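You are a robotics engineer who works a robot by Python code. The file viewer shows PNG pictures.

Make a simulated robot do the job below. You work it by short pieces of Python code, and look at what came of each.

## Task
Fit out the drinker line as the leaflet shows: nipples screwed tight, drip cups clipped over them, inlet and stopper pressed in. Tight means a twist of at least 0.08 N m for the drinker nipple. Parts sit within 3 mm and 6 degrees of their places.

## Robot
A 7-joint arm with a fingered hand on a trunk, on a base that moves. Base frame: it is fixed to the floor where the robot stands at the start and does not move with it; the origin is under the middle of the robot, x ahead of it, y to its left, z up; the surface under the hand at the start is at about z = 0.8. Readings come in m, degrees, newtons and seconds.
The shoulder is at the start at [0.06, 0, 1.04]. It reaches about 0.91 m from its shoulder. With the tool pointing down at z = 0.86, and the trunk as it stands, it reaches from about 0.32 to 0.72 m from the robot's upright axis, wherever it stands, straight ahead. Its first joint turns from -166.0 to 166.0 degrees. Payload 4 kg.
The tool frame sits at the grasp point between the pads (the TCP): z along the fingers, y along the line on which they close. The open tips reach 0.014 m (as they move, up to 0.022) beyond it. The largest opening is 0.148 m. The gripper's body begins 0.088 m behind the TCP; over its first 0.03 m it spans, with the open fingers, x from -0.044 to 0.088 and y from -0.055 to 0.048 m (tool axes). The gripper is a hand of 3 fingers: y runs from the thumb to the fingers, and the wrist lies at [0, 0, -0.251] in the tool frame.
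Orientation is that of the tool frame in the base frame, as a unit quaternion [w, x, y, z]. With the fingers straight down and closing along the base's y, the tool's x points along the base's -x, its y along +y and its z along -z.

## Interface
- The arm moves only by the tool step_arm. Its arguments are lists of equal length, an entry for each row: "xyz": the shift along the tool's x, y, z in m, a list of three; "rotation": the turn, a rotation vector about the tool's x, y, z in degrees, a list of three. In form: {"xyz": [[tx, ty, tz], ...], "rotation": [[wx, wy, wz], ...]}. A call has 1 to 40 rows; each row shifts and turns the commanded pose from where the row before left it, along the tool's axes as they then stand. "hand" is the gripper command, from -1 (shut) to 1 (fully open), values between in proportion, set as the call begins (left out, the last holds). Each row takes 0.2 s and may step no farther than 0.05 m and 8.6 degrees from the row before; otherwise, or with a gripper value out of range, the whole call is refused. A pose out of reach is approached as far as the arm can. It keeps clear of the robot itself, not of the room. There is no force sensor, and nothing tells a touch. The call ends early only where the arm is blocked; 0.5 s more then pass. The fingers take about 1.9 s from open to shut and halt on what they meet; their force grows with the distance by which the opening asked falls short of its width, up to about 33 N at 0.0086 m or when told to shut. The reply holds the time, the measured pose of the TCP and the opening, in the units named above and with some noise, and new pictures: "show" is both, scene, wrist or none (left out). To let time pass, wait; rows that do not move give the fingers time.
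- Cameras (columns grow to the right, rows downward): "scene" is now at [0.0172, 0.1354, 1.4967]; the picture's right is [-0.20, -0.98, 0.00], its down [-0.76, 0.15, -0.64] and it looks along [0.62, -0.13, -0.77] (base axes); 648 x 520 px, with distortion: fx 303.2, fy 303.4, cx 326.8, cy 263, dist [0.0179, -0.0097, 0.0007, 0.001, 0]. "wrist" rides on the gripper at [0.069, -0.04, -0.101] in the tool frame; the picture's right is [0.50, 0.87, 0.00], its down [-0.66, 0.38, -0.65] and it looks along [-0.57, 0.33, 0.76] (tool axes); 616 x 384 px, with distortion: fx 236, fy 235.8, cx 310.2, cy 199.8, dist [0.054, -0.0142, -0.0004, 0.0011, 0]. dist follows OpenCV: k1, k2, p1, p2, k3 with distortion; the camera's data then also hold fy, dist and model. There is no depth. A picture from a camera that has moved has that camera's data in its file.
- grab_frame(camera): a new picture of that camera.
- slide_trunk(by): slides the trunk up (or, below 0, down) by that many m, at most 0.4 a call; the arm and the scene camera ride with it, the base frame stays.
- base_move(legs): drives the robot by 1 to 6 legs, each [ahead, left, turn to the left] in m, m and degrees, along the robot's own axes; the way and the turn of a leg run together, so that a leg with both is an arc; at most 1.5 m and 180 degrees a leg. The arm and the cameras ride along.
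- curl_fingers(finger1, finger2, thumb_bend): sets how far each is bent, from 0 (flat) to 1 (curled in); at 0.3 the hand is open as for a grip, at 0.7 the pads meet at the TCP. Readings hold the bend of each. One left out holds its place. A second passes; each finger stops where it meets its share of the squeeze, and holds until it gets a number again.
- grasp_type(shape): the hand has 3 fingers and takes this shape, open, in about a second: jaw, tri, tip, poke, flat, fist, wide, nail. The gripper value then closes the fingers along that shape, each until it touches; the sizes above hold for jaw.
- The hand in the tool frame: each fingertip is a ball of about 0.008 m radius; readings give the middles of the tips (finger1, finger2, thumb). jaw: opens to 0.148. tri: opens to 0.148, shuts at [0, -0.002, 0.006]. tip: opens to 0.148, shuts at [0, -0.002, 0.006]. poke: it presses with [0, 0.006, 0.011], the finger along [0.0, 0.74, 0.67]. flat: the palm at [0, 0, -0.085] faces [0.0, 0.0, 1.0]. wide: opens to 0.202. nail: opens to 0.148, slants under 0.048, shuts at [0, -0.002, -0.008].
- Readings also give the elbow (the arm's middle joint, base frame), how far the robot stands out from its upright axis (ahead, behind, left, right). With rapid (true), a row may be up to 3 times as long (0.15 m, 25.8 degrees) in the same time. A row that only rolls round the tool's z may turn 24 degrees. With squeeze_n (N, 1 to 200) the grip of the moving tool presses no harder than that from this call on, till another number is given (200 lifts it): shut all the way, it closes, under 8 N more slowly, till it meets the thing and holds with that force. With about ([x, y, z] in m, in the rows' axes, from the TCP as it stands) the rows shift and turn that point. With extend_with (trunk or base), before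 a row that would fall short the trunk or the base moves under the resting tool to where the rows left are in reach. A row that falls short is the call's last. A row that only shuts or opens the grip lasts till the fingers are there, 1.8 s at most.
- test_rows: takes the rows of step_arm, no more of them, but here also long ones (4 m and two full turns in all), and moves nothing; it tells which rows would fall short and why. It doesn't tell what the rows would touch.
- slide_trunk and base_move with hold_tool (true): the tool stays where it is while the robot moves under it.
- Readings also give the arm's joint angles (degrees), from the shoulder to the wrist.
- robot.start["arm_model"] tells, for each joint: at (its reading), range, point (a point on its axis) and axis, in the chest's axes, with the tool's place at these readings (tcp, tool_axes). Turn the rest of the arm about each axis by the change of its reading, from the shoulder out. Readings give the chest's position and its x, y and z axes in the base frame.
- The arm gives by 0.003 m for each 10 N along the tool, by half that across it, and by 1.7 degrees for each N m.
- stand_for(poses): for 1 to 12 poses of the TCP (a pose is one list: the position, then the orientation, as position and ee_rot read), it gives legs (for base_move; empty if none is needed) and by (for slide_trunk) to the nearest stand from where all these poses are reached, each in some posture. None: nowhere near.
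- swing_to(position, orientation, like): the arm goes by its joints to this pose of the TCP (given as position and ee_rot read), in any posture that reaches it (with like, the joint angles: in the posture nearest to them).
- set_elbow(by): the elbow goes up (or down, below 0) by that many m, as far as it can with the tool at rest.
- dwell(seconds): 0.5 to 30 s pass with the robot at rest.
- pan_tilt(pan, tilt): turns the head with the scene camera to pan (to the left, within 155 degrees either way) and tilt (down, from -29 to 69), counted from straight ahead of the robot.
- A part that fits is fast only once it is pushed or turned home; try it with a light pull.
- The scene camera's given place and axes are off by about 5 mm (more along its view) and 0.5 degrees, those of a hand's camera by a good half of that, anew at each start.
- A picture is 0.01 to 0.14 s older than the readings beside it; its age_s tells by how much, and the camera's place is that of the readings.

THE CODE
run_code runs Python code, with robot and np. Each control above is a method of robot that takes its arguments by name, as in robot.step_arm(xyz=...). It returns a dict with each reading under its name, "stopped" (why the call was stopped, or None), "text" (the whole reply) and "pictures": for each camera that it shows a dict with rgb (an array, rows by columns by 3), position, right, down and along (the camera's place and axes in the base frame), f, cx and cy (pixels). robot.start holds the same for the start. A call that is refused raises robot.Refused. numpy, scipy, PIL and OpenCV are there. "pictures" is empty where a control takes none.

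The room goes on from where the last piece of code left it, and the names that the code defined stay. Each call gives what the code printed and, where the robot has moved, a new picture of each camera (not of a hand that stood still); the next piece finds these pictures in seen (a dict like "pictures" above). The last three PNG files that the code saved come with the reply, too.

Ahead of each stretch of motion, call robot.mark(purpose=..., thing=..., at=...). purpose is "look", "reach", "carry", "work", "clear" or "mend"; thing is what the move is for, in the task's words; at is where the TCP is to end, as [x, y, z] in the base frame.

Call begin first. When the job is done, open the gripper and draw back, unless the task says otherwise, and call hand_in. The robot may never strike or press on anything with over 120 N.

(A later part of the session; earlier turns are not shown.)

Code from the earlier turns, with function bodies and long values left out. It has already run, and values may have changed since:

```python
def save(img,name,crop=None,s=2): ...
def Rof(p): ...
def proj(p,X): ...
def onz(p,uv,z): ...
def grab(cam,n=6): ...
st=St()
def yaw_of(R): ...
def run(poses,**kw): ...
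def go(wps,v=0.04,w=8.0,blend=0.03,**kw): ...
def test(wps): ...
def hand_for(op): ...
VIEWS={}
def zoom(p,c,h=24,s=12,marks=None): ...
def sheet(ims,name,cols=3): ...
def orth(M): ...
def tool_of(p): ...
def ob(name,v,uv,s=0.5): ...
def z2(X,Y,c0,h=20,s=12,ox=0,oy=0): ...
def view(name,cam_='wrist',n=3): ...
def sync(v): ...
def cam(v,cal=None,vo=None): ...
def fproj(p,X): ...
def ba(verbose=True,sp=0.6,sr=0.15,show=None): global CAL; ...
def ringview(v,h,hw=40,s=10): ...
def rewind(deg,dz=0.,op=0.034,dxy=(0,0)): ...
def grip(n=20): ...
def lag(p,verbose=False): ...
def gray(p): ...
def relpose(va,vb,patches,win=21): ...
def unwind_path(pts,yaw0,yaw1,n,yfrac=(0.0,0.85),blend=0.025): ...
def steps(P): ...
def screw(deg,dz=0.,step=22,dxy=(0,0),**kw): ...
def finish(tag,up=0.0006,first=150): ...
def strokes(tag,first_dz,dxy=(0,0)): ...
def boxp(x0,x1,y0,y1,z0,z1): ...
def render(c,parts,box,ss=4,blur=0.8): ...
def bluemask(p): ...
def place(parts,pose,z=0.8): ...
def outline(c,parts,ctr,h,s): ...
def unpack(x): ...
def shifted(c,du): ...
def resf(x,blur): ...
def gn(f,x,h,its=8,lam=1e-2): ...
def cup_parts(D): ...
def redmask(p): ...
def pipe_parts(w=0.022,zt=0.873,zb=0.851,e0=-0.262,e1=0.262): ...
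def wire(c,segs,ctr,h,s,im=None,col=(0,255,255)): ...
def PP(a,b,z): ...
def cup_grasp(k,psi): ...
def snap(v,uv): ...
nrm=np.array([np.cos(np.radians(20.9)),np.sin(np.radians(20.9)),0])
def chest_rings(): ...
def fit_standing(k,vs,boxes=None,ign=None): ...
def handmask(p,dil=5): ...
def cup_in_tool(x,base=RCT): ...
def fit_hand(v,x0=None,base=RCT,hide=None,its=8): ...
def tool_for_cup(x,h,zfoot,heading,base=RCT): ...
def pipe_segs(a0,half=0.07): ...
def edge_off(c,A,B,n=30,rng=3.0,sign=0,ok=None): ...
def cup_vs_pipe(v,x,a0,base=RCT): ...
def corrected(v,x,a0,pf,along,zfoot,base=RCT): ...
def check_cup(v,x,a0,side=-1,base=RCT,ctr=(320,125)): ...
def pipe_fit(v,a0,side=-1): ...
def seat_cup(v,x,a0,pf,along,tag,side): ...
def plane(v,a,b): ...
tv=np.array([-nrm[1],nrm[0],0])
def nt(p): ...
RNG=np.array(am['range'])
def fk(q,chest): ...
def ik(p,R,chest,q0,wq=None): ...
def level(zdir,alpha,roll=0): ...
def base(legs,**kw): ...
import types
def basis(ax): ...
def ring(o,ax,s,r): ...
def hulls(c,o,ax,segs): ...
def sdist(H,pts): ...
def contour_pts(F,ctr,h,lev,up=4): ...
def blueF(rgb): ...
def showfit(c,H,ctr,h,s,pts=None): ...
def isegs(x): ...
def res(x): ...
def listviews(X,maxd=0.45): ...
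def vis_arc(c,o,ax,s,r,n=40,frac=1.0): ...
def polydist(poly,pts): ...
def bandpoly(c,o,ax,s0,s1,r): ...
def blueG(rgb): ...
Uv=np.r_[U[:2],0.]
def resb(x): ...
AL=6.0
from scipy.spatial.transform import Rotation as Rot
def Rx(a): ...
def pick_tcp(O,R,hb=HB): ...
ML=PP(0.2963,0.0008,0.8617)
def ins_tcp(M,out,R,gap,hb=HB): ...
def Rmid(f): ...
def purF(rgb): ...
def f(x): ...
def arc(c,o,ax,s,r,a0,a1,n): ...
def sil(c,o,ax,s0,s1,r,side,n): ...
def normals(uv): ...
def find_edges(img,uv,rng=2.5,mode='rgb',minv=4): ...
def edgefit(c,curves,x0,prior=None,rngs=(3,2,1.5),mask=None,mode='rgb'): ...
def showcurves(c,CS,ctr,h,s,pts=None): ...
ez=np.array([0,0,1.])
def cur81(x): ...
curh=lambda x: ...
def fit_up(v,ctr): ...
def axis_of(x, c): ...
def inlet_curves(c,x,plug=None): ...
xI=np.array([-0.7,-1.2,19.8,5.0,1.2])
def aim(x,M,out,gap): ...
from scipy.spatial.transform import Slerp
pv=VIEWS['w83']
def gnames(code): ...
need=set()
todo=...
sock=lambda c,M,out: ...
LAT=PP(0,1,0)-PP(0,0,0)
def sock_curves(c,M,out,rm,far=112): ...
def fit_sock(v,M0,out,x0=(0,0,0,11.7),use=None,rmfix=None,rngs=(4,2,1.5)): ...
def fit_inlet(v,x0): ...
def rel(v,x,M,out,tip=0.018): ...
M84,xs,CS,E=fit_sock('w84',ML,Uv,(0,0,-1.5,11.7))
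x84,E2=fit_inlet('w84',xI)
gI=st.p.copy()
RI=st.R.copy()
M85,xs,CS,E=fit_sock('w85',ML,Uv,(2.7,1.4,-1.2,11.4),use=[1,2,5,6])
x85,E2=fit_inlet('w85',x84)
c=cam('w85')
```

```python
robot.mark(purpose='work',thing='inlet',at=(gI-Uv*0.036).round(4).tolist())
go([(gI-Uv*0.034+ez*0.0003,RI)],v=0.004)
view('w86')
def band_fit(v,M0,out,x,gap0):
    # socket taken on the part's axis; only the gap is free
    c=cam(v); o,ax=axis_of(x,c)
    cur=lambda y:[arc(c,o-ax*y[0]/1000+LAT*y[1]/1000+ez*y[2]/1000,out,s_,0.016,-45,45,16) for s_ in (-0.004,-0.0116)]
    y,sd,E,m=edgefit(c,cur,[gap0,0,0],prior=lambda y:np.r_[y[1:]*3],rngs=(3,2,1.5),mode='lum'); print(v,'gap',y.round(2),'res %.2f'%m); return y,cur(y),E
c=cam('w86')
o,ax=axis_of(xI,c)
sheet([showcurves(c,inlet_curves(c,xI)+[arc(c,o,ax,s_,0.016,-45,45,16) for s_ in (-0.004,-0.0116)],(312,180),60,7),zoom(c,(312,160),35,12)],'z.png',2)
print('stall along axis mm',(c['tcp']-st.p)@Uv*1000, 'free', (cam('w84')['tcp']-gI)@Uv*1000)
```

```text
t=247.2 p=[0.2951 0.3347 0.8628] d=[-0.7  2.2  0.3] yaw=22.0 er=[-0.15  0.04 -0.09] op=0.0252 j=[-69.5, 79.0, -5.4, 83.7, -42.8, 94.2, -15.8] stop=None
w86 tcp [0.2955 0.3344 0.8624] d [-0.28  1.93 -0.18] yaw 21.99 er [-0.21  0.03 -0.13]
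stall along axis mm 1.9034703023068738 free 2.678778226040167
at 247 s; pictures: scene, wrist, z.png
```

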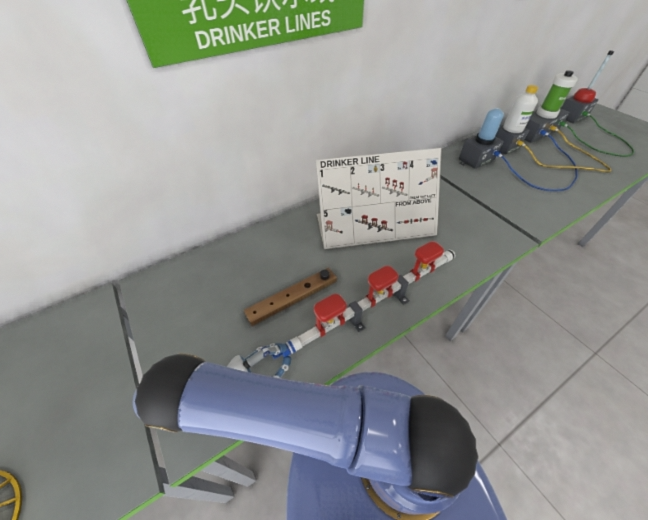

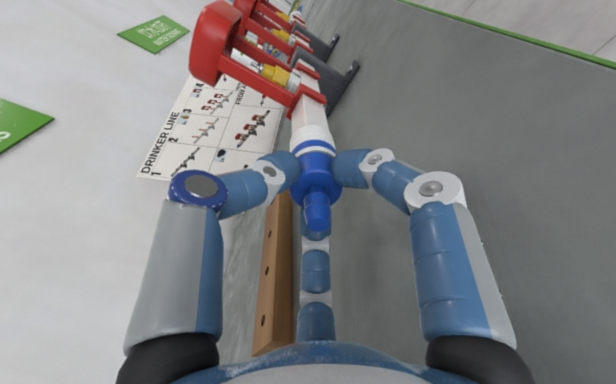

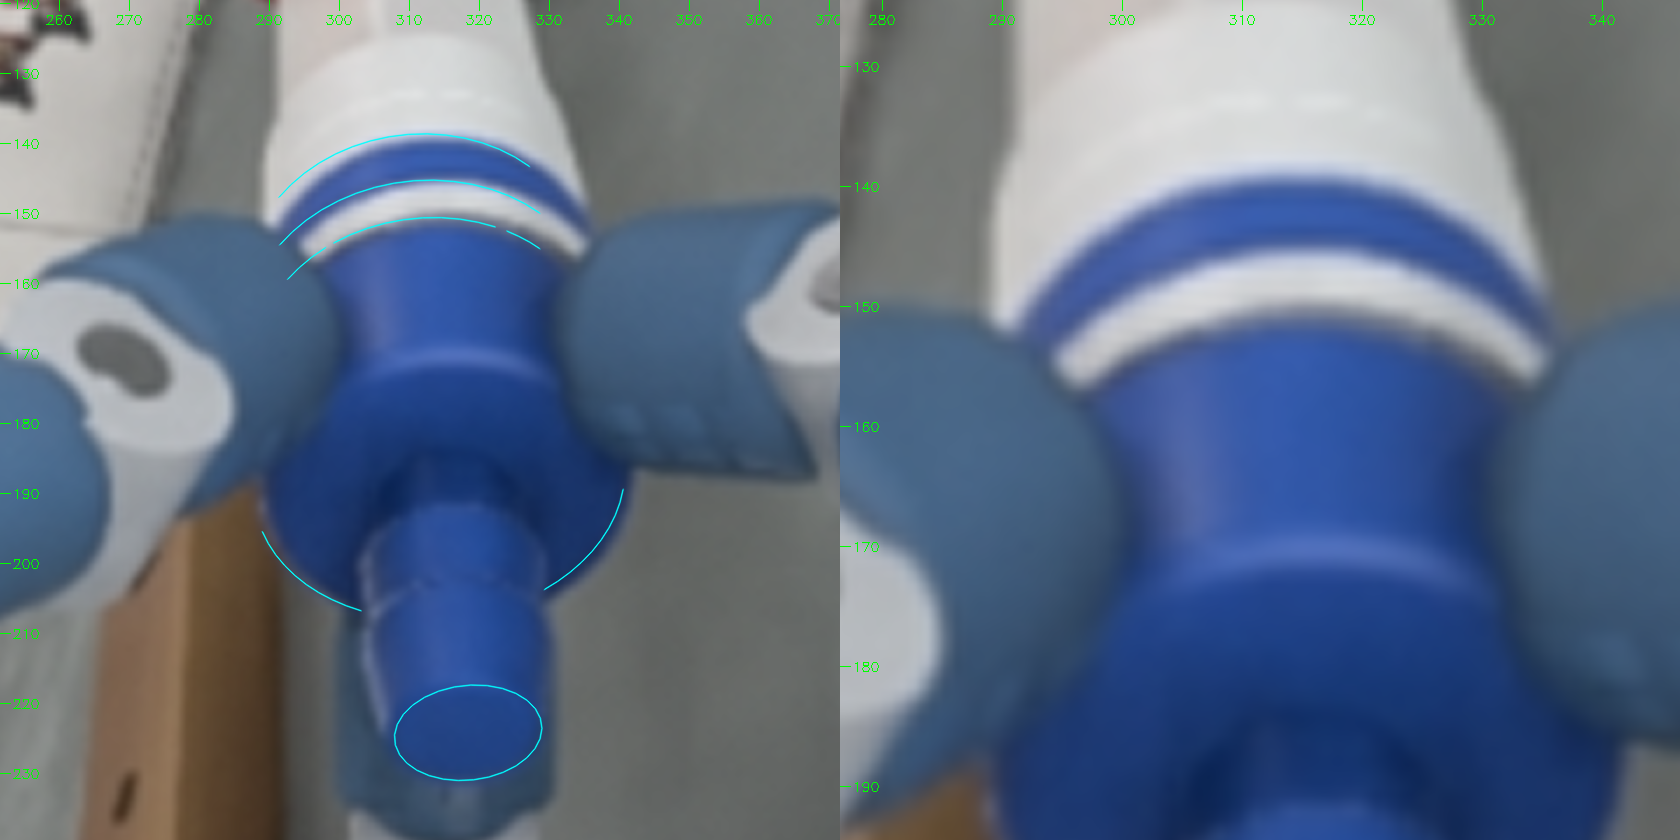

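```python
def tcpavg(n=8):
    P=[]
    for i in range(n):
        p=grab('wrist') if False else None
    return None
go([(gI-Uv*0.0415+ez*0.0003,RI)],v=0.003)
view('w87'); print('stall',(cam('w87')['tcp']-st.p)@Uv*1000,'along',(cam('w87')['tcp']-ML)@Uv*1000)
ims=[zoom(cam(v),(312,175),50,8) for v in ['w86','w87']]
sheet(ims,'z.png',2)
for v in ['w84','w85','w86','w87']: print(v,(cam(v)['tcp']-ML)@Uv*1000,(cam(v)['cmd'][0]-ML)@Uv*1000 if 'cmd' in cam(v) else None)
```

```text
t=248.5 p=[0.2956 0.333  0.8631] d=[-2.9  7.5  0.6] yaw=22.1 er=[-0.16  0.12 -0.01] op=0.0259 j=[-69.3, 78.9, -5.5, 84.3, -42.9, 93.7, -15.6] stop=None
w87 tcp [0.2958 0.3338 0.8617] d [-2.64  8.35 -0.82] yaw 22.11 er [-0.21  0.05 -0.01]
stall 8.74289387218384 along 21.053150084438144
w84 56.48903443829445 53.81025621225429
w85 38.04115786315729 34.3102562122543
w86 21.71372651456117 19.810256212254295
w87 21.053150084438144 12.310256212254302
at 248 s; pictures: scene, wrist, z.png
```

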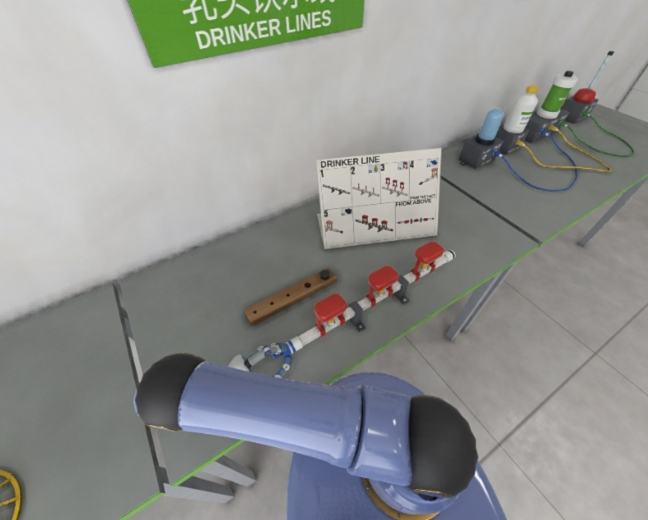

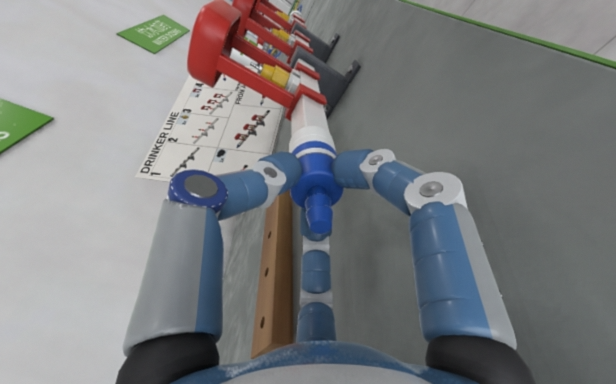

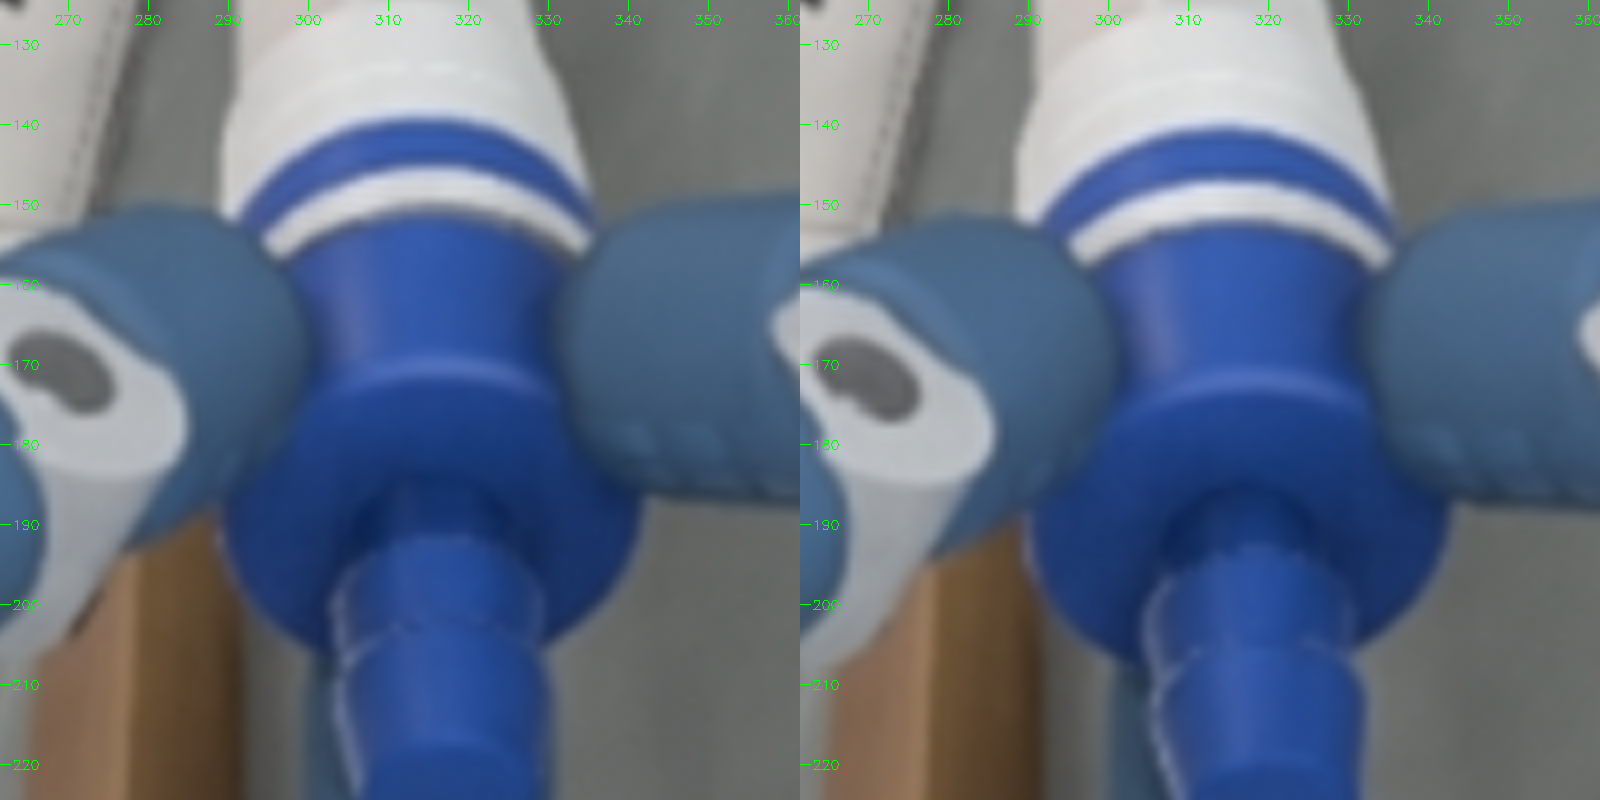

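```python
go([(gI-Uv*0.0318+ez*0.0003,RI)],v=0.004)
view('w88'); print('stall',(cam('w88')['tcp']-st.p)@Uv*1000,'along',(cam('w88')['tcp']-ML)@Uv*1000)
ims=[zoom(cam(v),(314,160),30,10) for v in ['w86','w87','w88']]
sheet(ims,'z.png',3)
```

```text
t=249.8 p=[0.2958 0.3333 0.8622] d=[ 0.8 -1.2 -0.3] yaw=22.0 er=[-0.32  0.09 -0.17] op=0.0259 j=[-69.4, 79.2, -5.5, 83.5, -42.7, 94.3, -15.8] stop=None
w88 tcp [0.2949 0.334  0.862 ] d [-0.08 -0.55 -0.51] yaw 21.90 er [-0.41  0.01 -0.22]
stall -0.48885423161321995 along 21.52140198064108
at 250 s; pictures: scene, wrist, z.png
```

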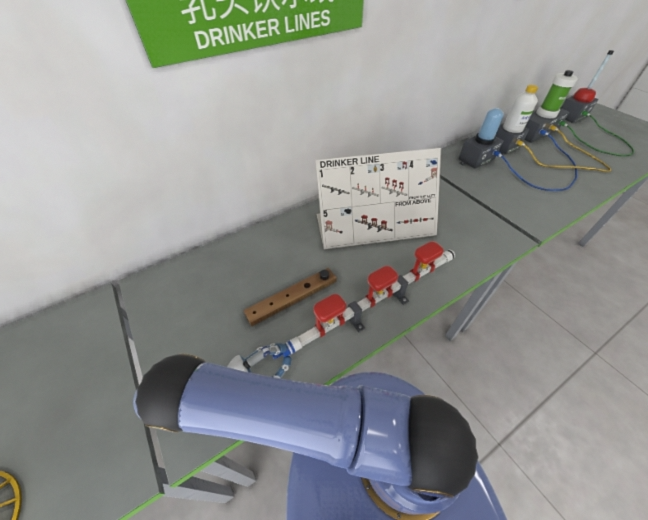

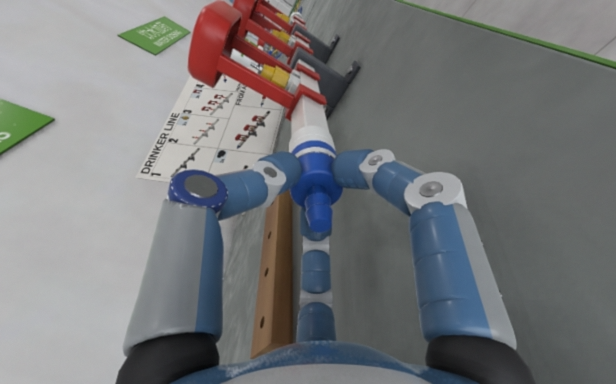

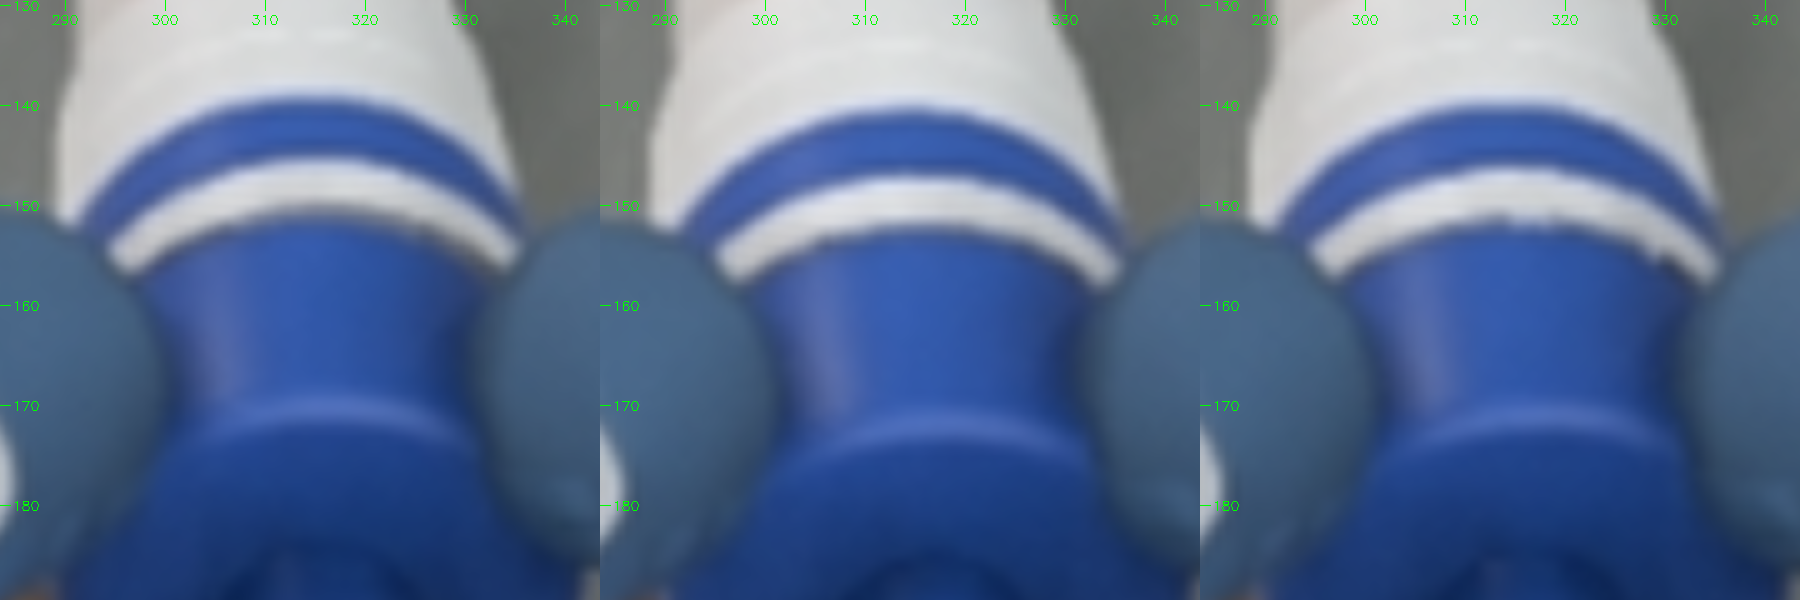

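```python
S0=np.array([0.5400,0.1720,0.823])
ims=[]; XS=[]
for v in ['w80','w81','w82','w83']:
    c=cam(v)
    def cur(x):
        o=S0+x[:3]/1000; h,r=x[3:5]/1000
        return [arc(c,o,ez,0.0004,r-0.0003,-75,75,24),arc(c,o,ez,h-0.0005,r-0.0003,100,260,26),sil(c,o,ez,0.002,h-0.002,r,1,5),sil(c,o,ez,0.002,h-0.002,r,-1,5)]
    x,sd,E,m=edgefit(c,cur,[0,0,0.5,15,15.5],prior=lambda x:np.r_[(x[2]-0.5)*5],rngs=(6,4,2,1.5),mode='lum'); print(v,x.round(2),sd.round(2),round(m,2)); XS.append(x)
    ims.append(showcurves(c,cur(x)+[arc(c,S0+x[:3]/1000,ez,x[3]/1000,x[4]/1000-0.001,-90,90,20)],np.ravel(proj(c,S0+[0,0,0.008])),50,7,E))
sheet(ims,'z.png',2)
for x in listviews(PP(-0.29,0,0.862),0.36): print(x[0],'%.3f el %.0f az %.0f'%x[1:4],x[4],x[5])
```

```text
w80 [-0.23  0.19  0.5  18.07 15.27] [0.23 0.08 0.1  0.61 0.17] 0.2
w81 [ 0.15  0.28  0.5  17.89 15.27] [0.19 0.09 0.1  0.43 0.14] 0.22
w82 [ 0.14  0.19  0.5  18.03 15.2 ] [0.2  0.08 0.1  0.44 0.14] 0.22
w83 [-1.72  0.83  0.5  18.22 15.15] [0.22 0.09 0.1  0.69 0.15] 0.18
w55 0.148 el 79 az -96 [315.  65.] [54. 55. 57.]
w56 0.149 el 79 az -96 [315.  65.] [56. 56. 57.]
weo 0.170 el 56 az -26 [107.  19.] [197. 198. 196.]
wdo2 0.171 el 57 az -25 [113.  25.] [194. 195. 193.]
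wdo1 0.172 el 57 az -26 [110.  18.] [195. 196. 194.]
wdo0 0.174 el 57 az -26 [113.  20.] [203. 204. 202.]
w54 0.182 el 81 az -95 [314.  48.] [59. 60. 61.]
we3 0.194 el 46 az -107 [513. 122.] [186. 186. 182.]
we2 0.194 el 47 az -106 [515. 118.] [173. 173. 169.]
we1 0.207 el 43 az -101 [485. 170.] [176. 177. 172.]
we0 0.227 el 38 az -92 [434. 220.] [ 62.  83. 103.]
w63 0.275 el 43 az -90 [430. 186.] [ 68.  88. 112.]
w64 0.276 el 43 az -90 [430. 186.] [178. 178. 174.]
w62 0.276 el 43 az -91 [427. 186.] [ 64.  84. 110.]
w61 0.283 el 45 az -90 [426. 179.] [ 69.  92. 118.]
w50 0.285 el 62 az -107 [436.  72.] [180. 180. 176.]
w60 0.289 el 46 az -90 [418. 172.] [ 73.  95. 120.]
w59 0.295 el 47 az -90 [417. 172.] [ 74.  95. 119.]
w57 0.295 el 50 az -90 [415. 164.] [ 77. 101. 127.]
wtmp 0.295 el 50 az -90 [415. 164.] [ 84. 108. 136.]
w58 0.295 el 50 az -90 [415. 164.] [ 82. 106. 134.]
at 250 s; pictures: z.png
```

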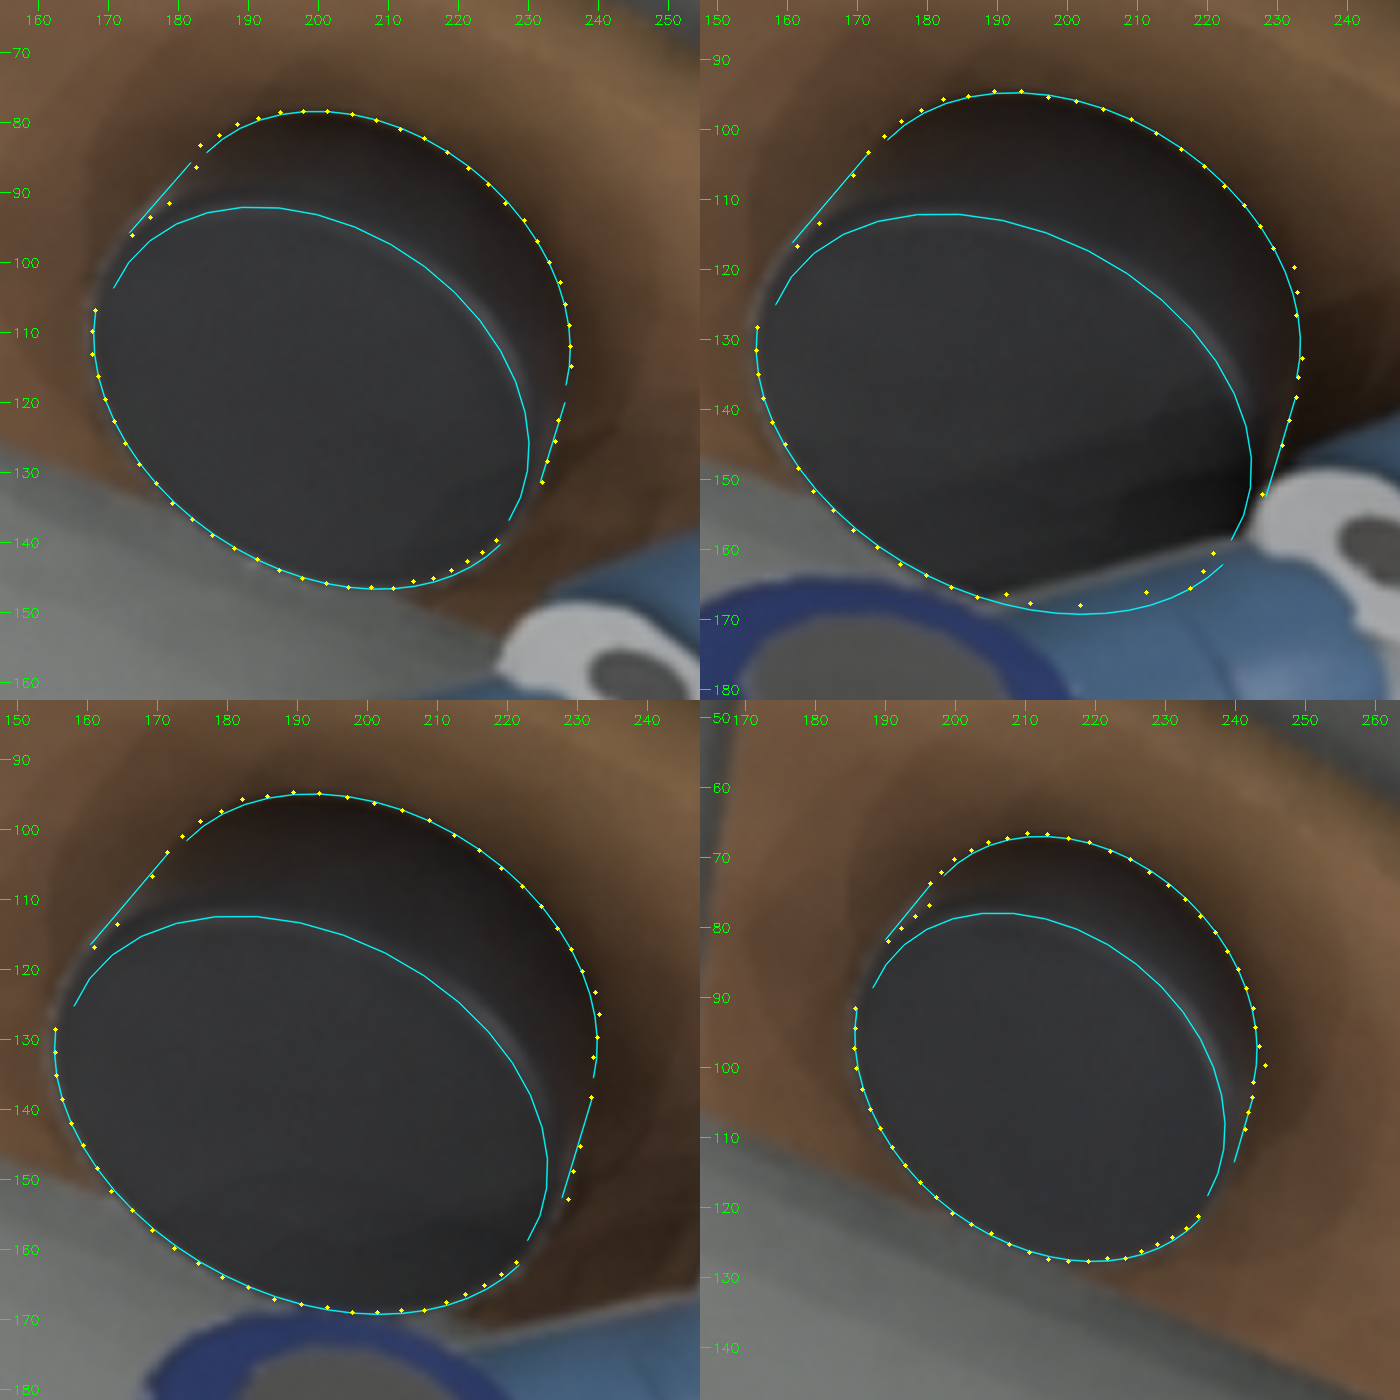

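```python
MR=PP(-0.2963,0.0,0.8617); ims=[]
B=np.array([-Uv,LAT,ez]).T
for v in ['w55','w54','we2','we1','w50','wdo2']:
    c=cam(v)
    def cur(x):
        M=MR+B@x[:3]/1000
        return [arc(c,M,-Uv,s_,0.016,-65,65,20) for s_ in (0,-0.004,-0.0116)]+[sil(c,M,-Uv,-0.03,-0.002,0.016,k,10) for k in(1,-1)]
    x,sd,E,m=edgefit(c,cur,[0,0,0],prior=lambda x:np.r_[x[2]*3],rngs=(4,3,2,1.5),mode='lum'); print(v,x.round(2),sd.round(2),round(m,2))
    ims.append(showcurves(c,cur(x),np.ravel(proj(c,MR+Uv*0.012)),50,6,E))
sheet(ims,'z.png',3)
def ab(p): d=np.r_[p[:2],0]-PP(0,0,0); return np.round([d@Uv,d@LAT],3)
print(ab(np.array([0.655,-0.271])),ab(np.array([0.677,0.149])))
view('s88','scene'); cs=cam('s88')
save(zoom(cs,(400,225),70,7),'y.png',None,1)
```

```text
w55 [ 1.14 -2.07  0.1 ] [0.07 0.07 0.25] 0.17
w54 [ 1.83 -0.32  0.01] [0.05 0.08 0.16] 0.09
we2 [-1.68 -0.41 -0.02] [0.16 0.12 0.17] 0.1
we1 [ 1.72 -1.14 -0.14] [0.35 0.2  0.33] 0.12
w50 [ 2.86 -0.53 -0.  ] [0.1  0.11 0.17] 0.08
wdo2 [-1.24  1.56 -0.08] [0.22 0.14 0.23] 0.25
[-0.376 -0.118] [ 0.009 -0.289]
at 250 s; pictures: z.png, y.png
```

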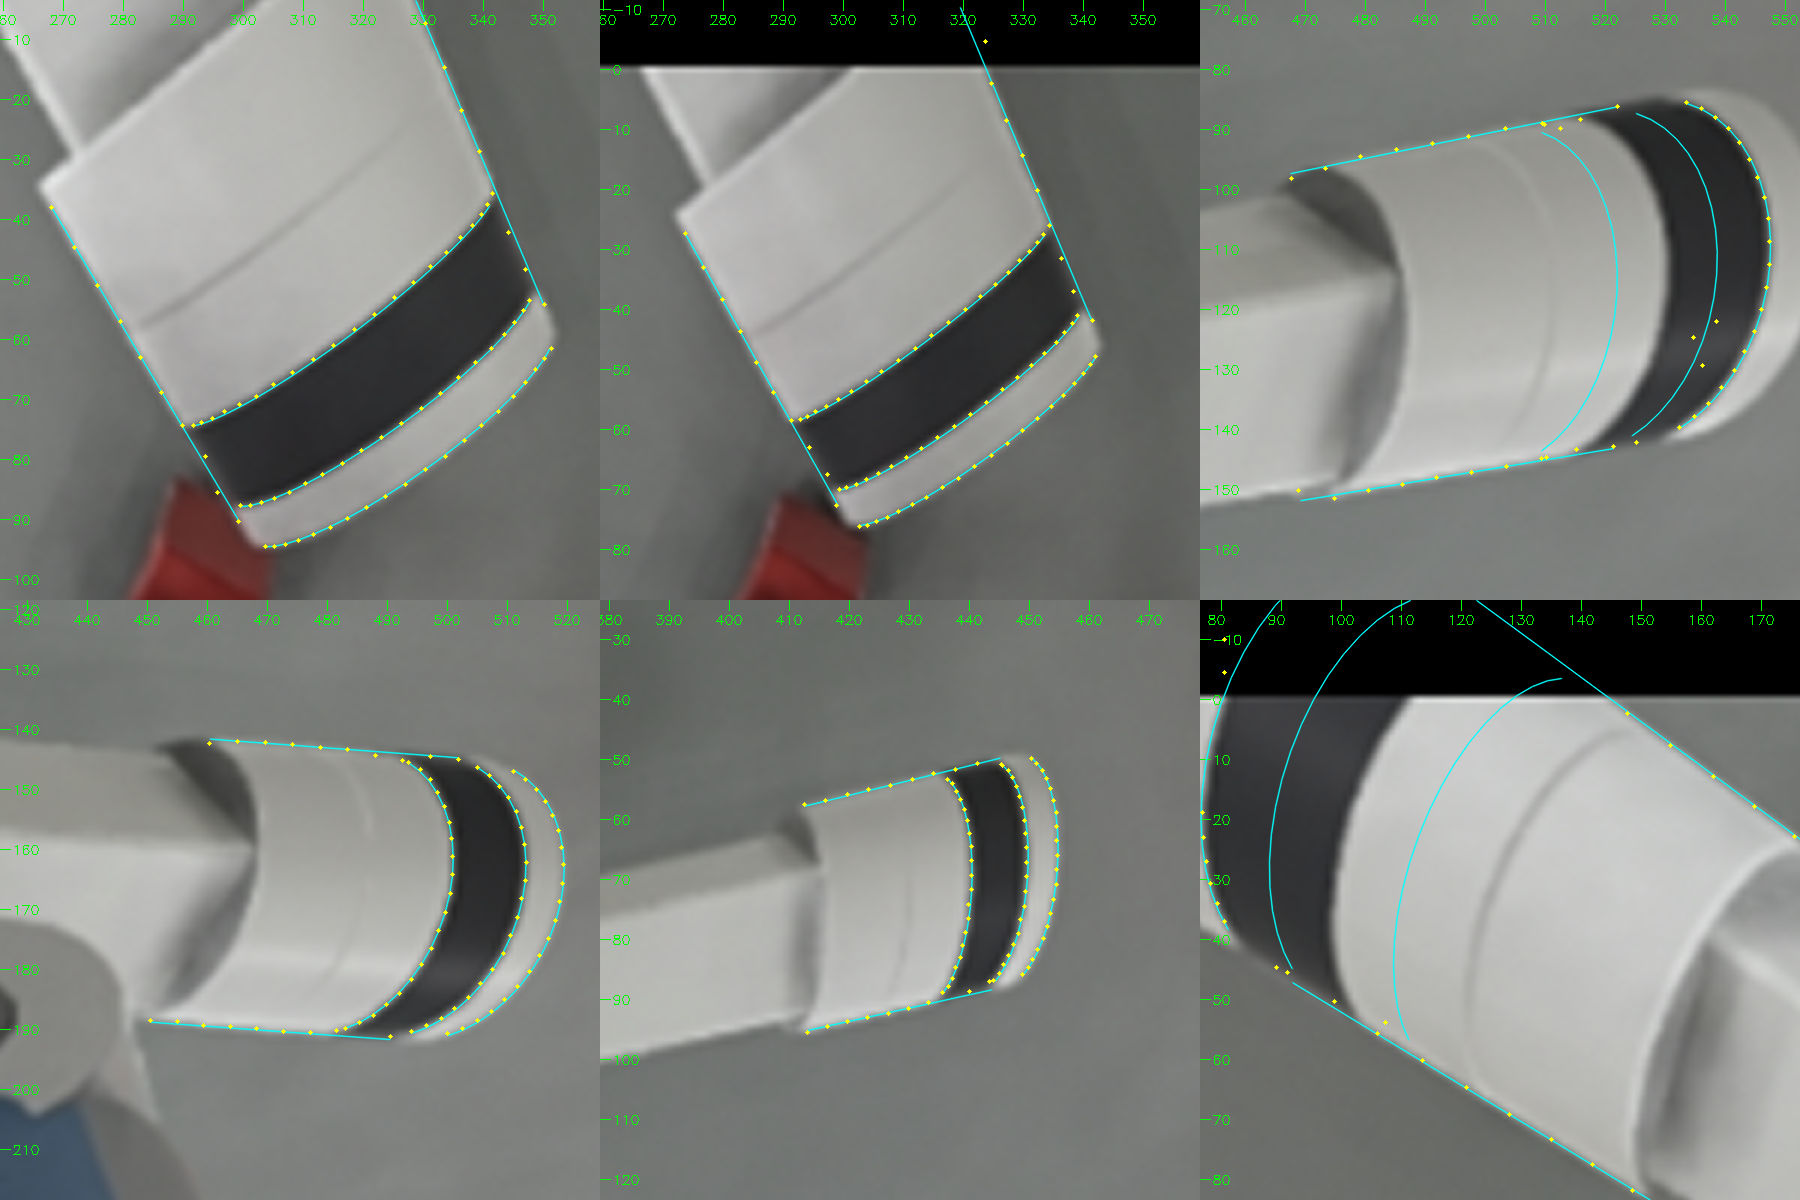

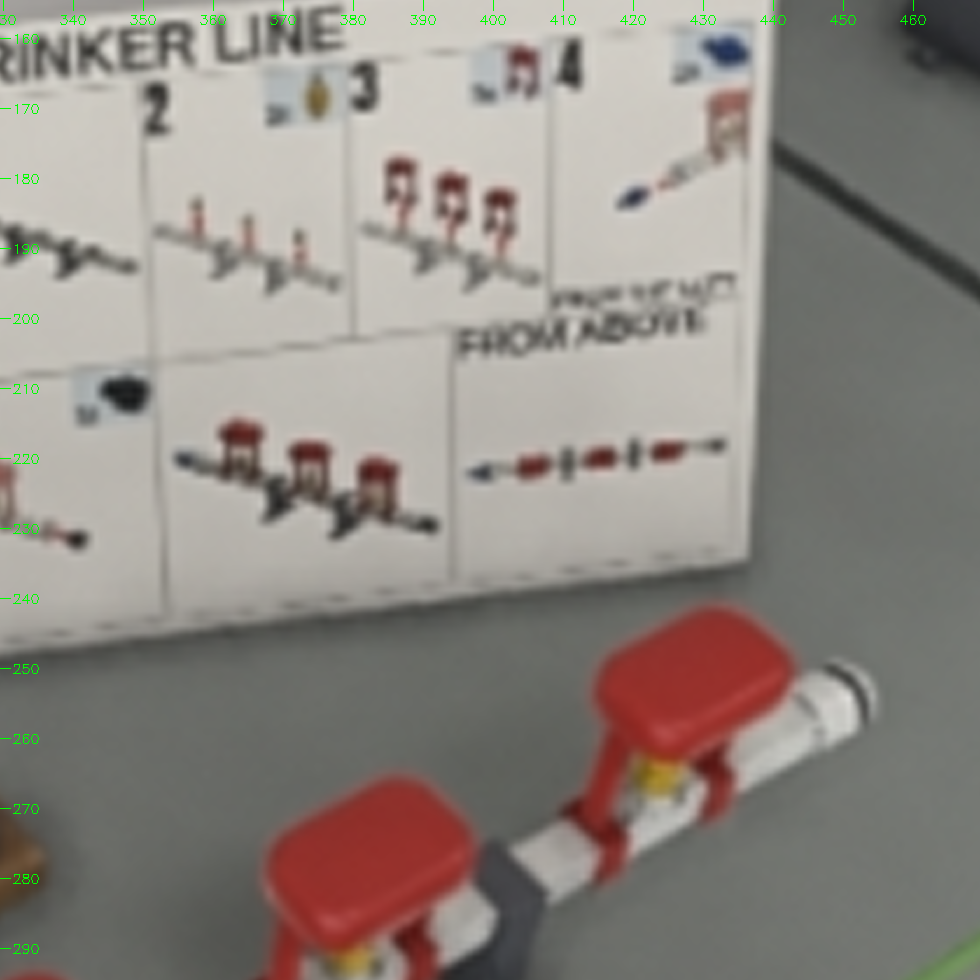

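```python
MR=PP(-0.2982,-0.0008,0.8617)
q_=onz(cs,(436.5,234.5),0.8); print('leaflet corner',q_,ab(q_)); print('pipe end in the scene picture',proj(cs,MR))
def Rzt(a): return Rot.from_euler('z',a,degrees=True).as_matrix()
chest0=np.array(st.last['chest position']); qn=np.array(st.last['joint angles'],float); print(chest0,qn)
tv3=np.r_[tv[:2],0.]; nrm3=np.r_[nrm[:2],0.]
for name,roll in (('thumb up',0),('f1 up a',120),('f1 up b',-120)):
    Ri=level(Uv,AL)@Rzt(roll)
    up=Ri.T@ez; print(name,'up in tool',up.round(2),'camera lat,z',(np.array([LAT,ez])@Ri@[0.069,-0.04,-0.101]).round(3))
    Rp=Rot.from_rotvec(LAT*0+np.cross(Uv,-ez)*np.pi/2).as_matrix()@Ri
    print('  pick z',Rp[:,2].round(3),'yaw',round(yaw_of(Rp),1))
    pp=pick_tcp(S0,Rp,0.0135)
    q,e=ik(pp,Rp,chest0,np.array([6.4,56,21,87,-18,41.6,-91+(20.9-yaw_of(Rp)+180)%360-180])); print('  pick q',q.round(0),e)
    q,e=ik(PP(0.09,-0.02,1.03),Rp,chest0,q); print('  carry q',q.round(0),e)
    for dt in (-0.48,):
        ch=chest0+tv3*dt
        S_=Slerp([0,1],Rot.from_matrix([Rp,Ri]))
        for f_,pos in ((0.3,PP(-0.39,0,0.99)),(0.6,PP(-0.385,0,0.94)),(0.9,PP(-0.375,0,0.885)),(1,PP(-0.352,0,0.862)),(1,PP(-0.312,0,0.862))):
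            q,e=ik(pos,S_(f_).as_matrix(),ch,q); print('   ',f_,q.round(0),round(e,4))
print(RNG)
```

```text
leaflet corner [ 0.6573 -0.2716  0.8   ] [-0.377 -0.12 ]
pipe end in the scene picture [451.0759 252.7298]
[-0.0544  0.1397  1.1526] [-69.4  79.2  -5.5  83.5 -42.7  94.3 -15.8]
thumb up up in tool [-0.   -0.99 -0.1 ] camera lat,z [-0.069  0.05 ]
  pick z [ 0.037 -0.098 -0.995] yaw -159.1
  pick q [-9. 55. -4. 86. -4. 38. 79.] 8.097325434359462e-05
  carry q [-15.  15. -15. 118.  -3.  46.  72.] 0.00034671249365958445
    0.3 [ 13.  25.  -1. 113.  21.  56.  41.] 0.0002
    0.6 [ 37.  48.  19. 101.  22.  69.  34.] 0.0001
    0.9 [45. 76. 26. 81. 20. 86. 33.] 0.0004
    1 [44. 85. 27. 77. 21. 90. 32.] 0.0006
    1 [42. 83. 27. 84. 24. 84. 30.] 0.0005
f1 up a up in tool [-0.86  0.5  -0.1 ] camera lat,z [-0.    -0.069]
  pick z [ 0.037 -0.098 -0.995] yaw 80.8
  pick q [  16.   60.   35.   86.  -50.   49. -131.] 0.0003916743252770989
  carry q [  55.   32.   71.  118.  -44.   58. -132.] 0.0003964894280672482
    0.3 [  69.   58.   79.  113.  -41.   65. -144.] 0.0003
    0.6 [  70.   79.   73.  101.  -31.   73. -160.] 0.0005
    0.9 [  67.  101.   69.   81.  -23.   87. -172.] 0.001
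    1 [  66.  112.   72.   77.  -25.   91. -172.] 0.0014
    1 [  67.  110.   68.   84.  -24.   84. -172.] 0.0013
f1 up b up in tool [ 0.86  0.5  -0.1 ] camera lat,z [0.069 0.05 ]
  pick z [ 0.037 -0.098 -0.995] yaw -38.9
  pick q [ -0.  55.   9.  86. -21.  39. -30.] 7.219774437695188e-05
  carry q [  6.  14.  10. 118. -11.  46. -40.] 0.00033658840903338927
    0.3 [ 36.  27.  26. 113.   7.  53. -67.] 0.0002
    0.6 [ 49.  53.  35. 101.   9.  66. -75.] 0.0002
    0.9 [ 49.  79.  34.  81.  13.  84. -81.] 0.0005
    1 [ 47.  87.  32.  77.  17.  89. -84.] 0.0006
    1 [ 46.  85.  32.  84.  19.  82. -86.] 0.0005
[[-164.  164.]
 [ -84.  118.]
 [-147.  147.]
 [   2.  147.]
 [-164.  164.]
 [-115.  115.]
 [-172.  172.]]
at 250 s; pictures: none, as the robot has not moved
```

```python
RinsS=level(Uv,AL)@Rzt(-120); RpS=Rot.from_rotvec(np.cross(Uv,-ez)*np.pi/2).as_matrix()@RinsS
S0=np.array([0.5398,0.1723,0.8235])
OFF=np.array([0.0012,-0.0013,0.0])      # commanded minus measured, as found at the inlet
pS=pick_tcp(S0,RpS,0.0130)+OFF
pn_=gI-Uv*0.0345+ez*0.0003
Sb=Slerp([0,1],Rot.from_matrix([RI,RpS])); Rb_=lambda f:Sb(f).as_matrix()
wp1=[(pn_+Uv*0.058+ez*0.004,RI)]
wp2=[(PP(0.372,-0.045,0.905),Rb_(0.15)),(PP(0.28,-0.135,0.945),Rb_(0.55)),(PP(0.13,-0.168,0.925),Rb_(0.95)),(pS+[0,0,0.05],RpS),(pS+[0,0,0.024],RpS)]
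print(test([(pn_,RI)]+wp1+wp2)['text'][:60])
robot.mark(purpose='clear',thing='inlet',at=wp1[0][0].round(4).tolist())
run([(pn_,RI)]*3,hand=hand_for(0.046))
go(wp1,v=0.018)
view('w89')
c=cam('w89')
save(zoom(c,(312,150),50,9),'z.png',None,1)
```

```text
every row is in reach
fingertips at the last pose, as now bent (base frame): [[0.534, 0.191, 0.859], [0.562, 0.17, 0.862], [0.529, 0.16, 0.863]]
every row is in reach
fingertips at the last pose, as now be
t=250.9 p=[0.2944 0.3352 0.8636] d=[-1.6  3.2  1.1] yaw=22.0 er=[-0.32  0.09 -0.17] op=0.0462 j=[-69.5, 79.1, -5.4, 83.7, -42.7, 94.2, -15.7] stop=None
t=252.4 p=[0.2739 0.3884 0.8662] d=[-1.4  2.2 -0.3] yaw=22.0 er=[-0.32  0.09 -0.17] op=0.0475 j=[-72.4, 82.0, -3.6, 72.5, -40.7, 102.4, -19.3] stop=None
w89 tcp [0.274  0.3878 0.867 ] d [-1.22  1.6   0.43] yaw 21.95 er [-0.27 -0.05 -0.18]
at 252 s; pictures: scene, wrist, z.png
```

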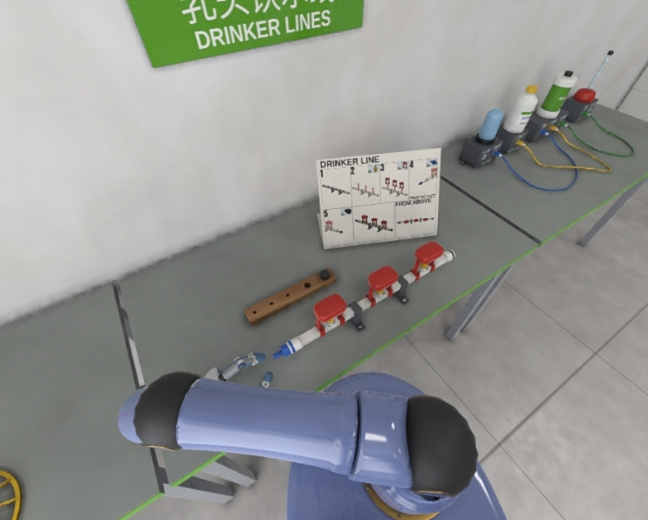

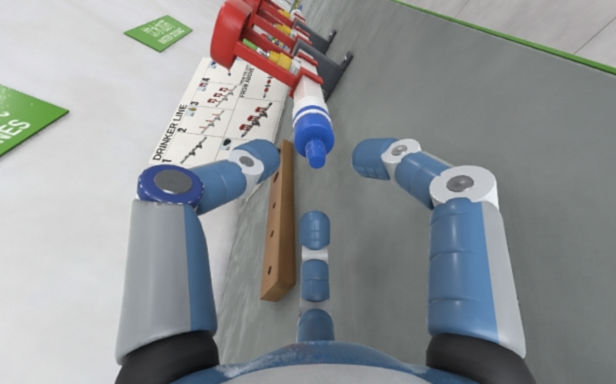

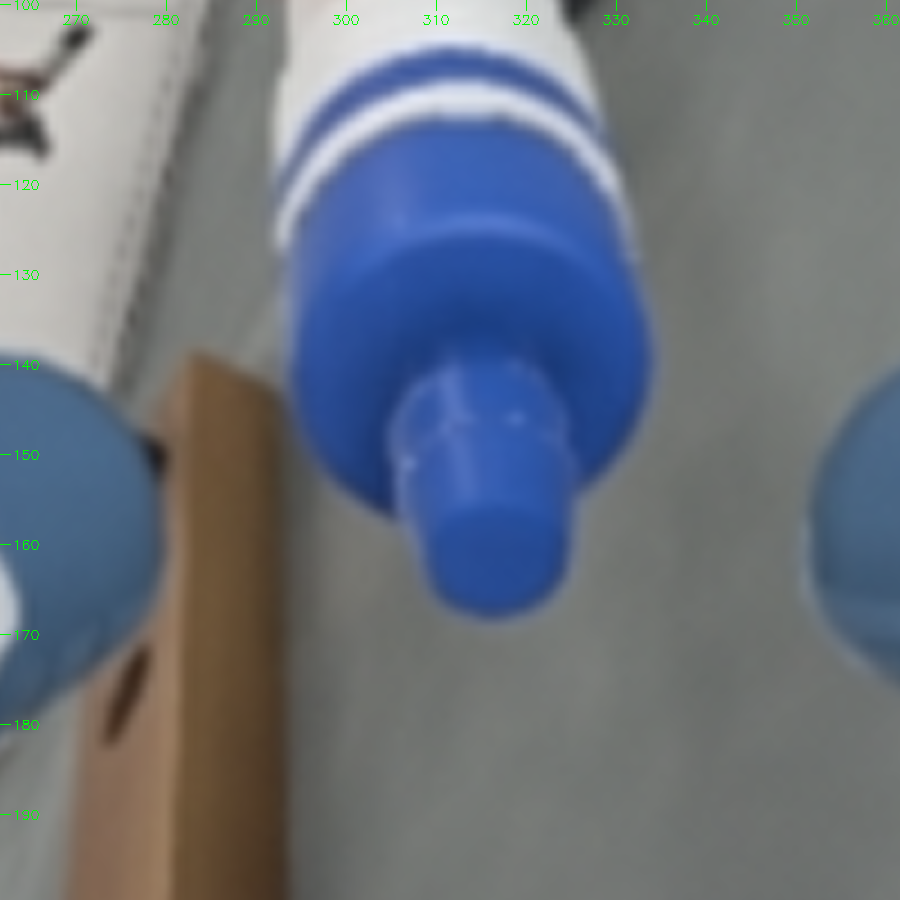

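```python
robot.mark(purpose='reach',thing='stopper',at=pS.round(4).tolist())
go(wp2,v=0.035,w=7.8)
view('w90')
def stop_curves(c,o,ax,h=0.018,r=0.0153,full=True):
    return [arc(c,o,ax,0.0004,r-0.0003,-75,75,24),arc(c,o,ax,h-0.0005,r-0.0003,100,260,26),sil(c,o,ax,0.002,h-0.002,r,1,5),sil(c,o,ax,0.002,h-0.002,r,-1,5)]
c=cam('w90')
x,sd,E,m=edgefit(c,lambda x:stop_curves(c,S0+x/1000,ez),[0,0,0],prior=lambda x:np.r_[x[2]*2],rngs=(5,3,2,1.5),mode='lum'); print(x,sd,m); dS=x/1000
save(showcurves(c,stop_curves(c,S0+dS,ez),np.ravel(proj(c,S0+[0,0,0.01])),50,8,E),'z.png',None,1)
print('needed shift mm',((pick_tcp(S0+dS,c['Rt'],0.0130))-c['tcp'])*1000)
```

```text
t=256.0 p=[0.5396 0.1727 0.8668] d=[-1.2  1.1  0.3] yaw=-39.0 er=[-0.13  0.04 -0.12] op=0.0475 j=[-5.3, 51.4, 1.6, 87.0, -11.2, 40.7, -36.0] stop=None
w90 tcp [0.5389 0.1732 0.867 ] d [-1.84  1.62  0.57] yaw -39.07 er [-0.25  0.08 -0.15]
[ 0.4958  1.3724 -1.4679] [0.3008 0.1152 0.4796] 0.19713042941314957
needed shift mm [  1.1475   1.0787 -26.0392]
at 256 s; pictures: scene, wrist, z.png
```

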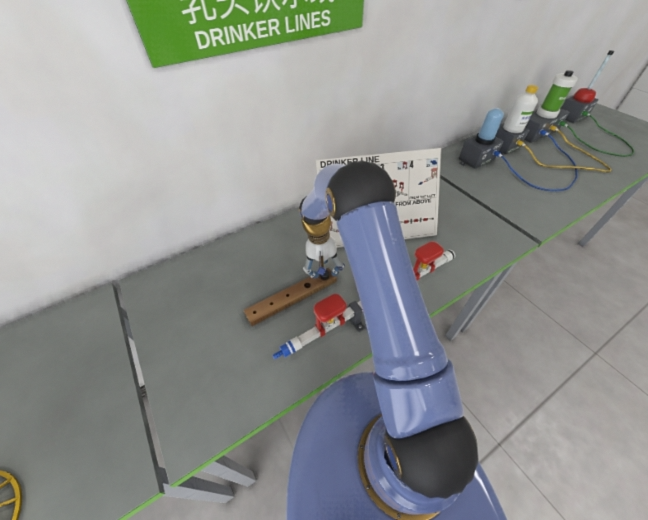

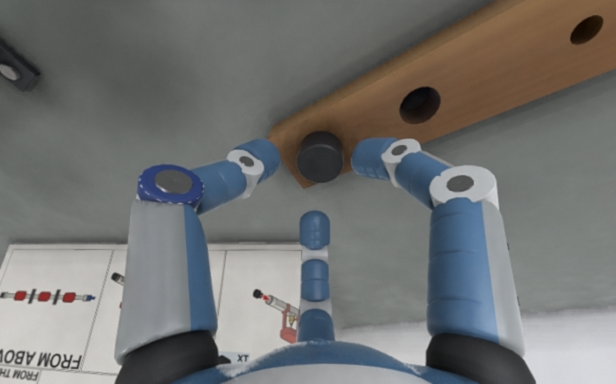

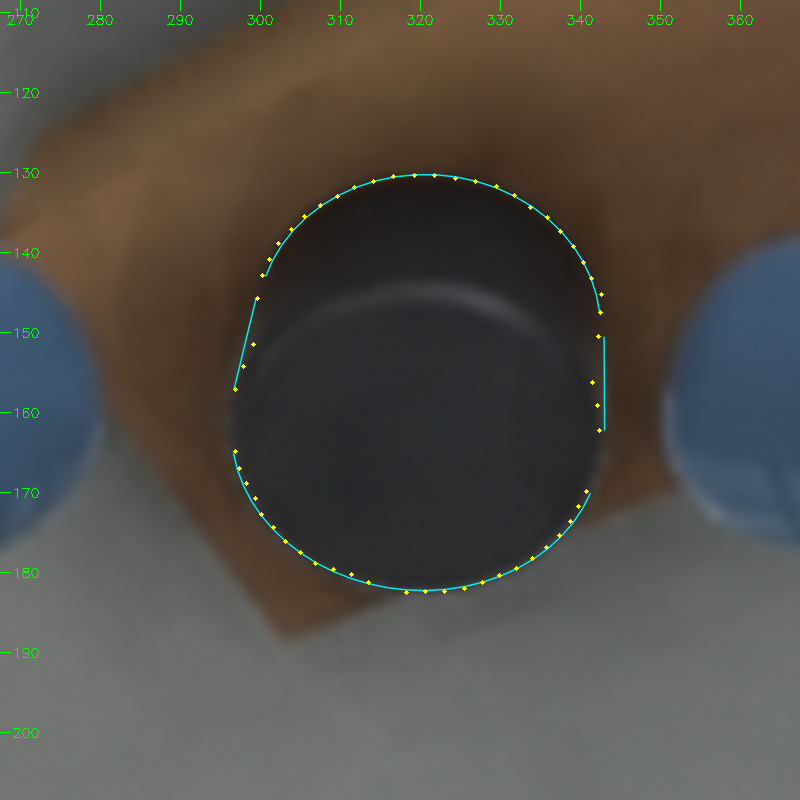

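```python
pS2=st.p+np.array([0.0006,0.0011,-0.0246])
go([(pS2,RpS)],v=0.012)
view('w91')
run([(pS2,RpS)],hand=-1)
view('w92'); print(st.last['fingertips'],st.last['bend'],st.last['opening'])
if 0.022<st.last['opening']<0.031:
    robot.mark(purpose='carry',thing='stopper',at=(MR-Uv*0.02).round(4).tolist())
    go([(pS2+[0,0,0.045],RpS)],v=0.012)
    view('w93')
sheet([zoom(cam(v),(315,175),45,7) for v in ['w91','w92','w93'] if v in VIEWS],'z.png',3)
```

```text
t=257.1 p=[0.5395 0.1749 0.8417] d=[-1.9  2.2 -0.2] yaw=-39.0 er=[-0.27 -0.03 -0.12] op=0.0475 j=[-5.8, 54.5, 1.3, 86.2, -11.5, 38.4, -35.4] stop=None
w91 tcp [0.5391 0.1737 0.8418] d [-2.32  0.97 -0.05] yaw -39.08 er [-0.33  0.18 -0.17]
t=258.4 p=[0.5395 0.175  0.842 ] d=[-1.9  2.3  0.1] yaw=-39.0 er=[-0.27 -0.03 -0.12] op=0.0269 j=[-5.8, 54.5, 1.3, 86.3, -11.5, 38.4, -35.4] stop=None
w92 tcp [0.5389 0.1738 0.8422] d [-2.43  1.11  0.32] yaw -39.08 er [-0.3   0.12 -0.17]
[[0.0189, 0.0097, 0.0075], [-0.0219, 0.0126, 0.0057], [0.0001, -0.0217, 0.0062]] [0.63, 0.61, 0.63] 0.0269
t=259.9 p=[0.54   0.1738 0.8886] d=[-1.4  1.1  1.7] yaw=-39.0 er=[-0.27 -0.03 -0.12] op=0.0271 j=[-5.2, 49.3, 2.0, 86.9, -11.1, 42.9, -36.3] stop=None
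w93 tcp [0.5412 0.1736 0.8874] d [-0.22  0.89  0.51] yaw -39.12 er [-0.29 -0.01 -0.2 ]
at 260 s; pictures: scene, wrist, z.png
```

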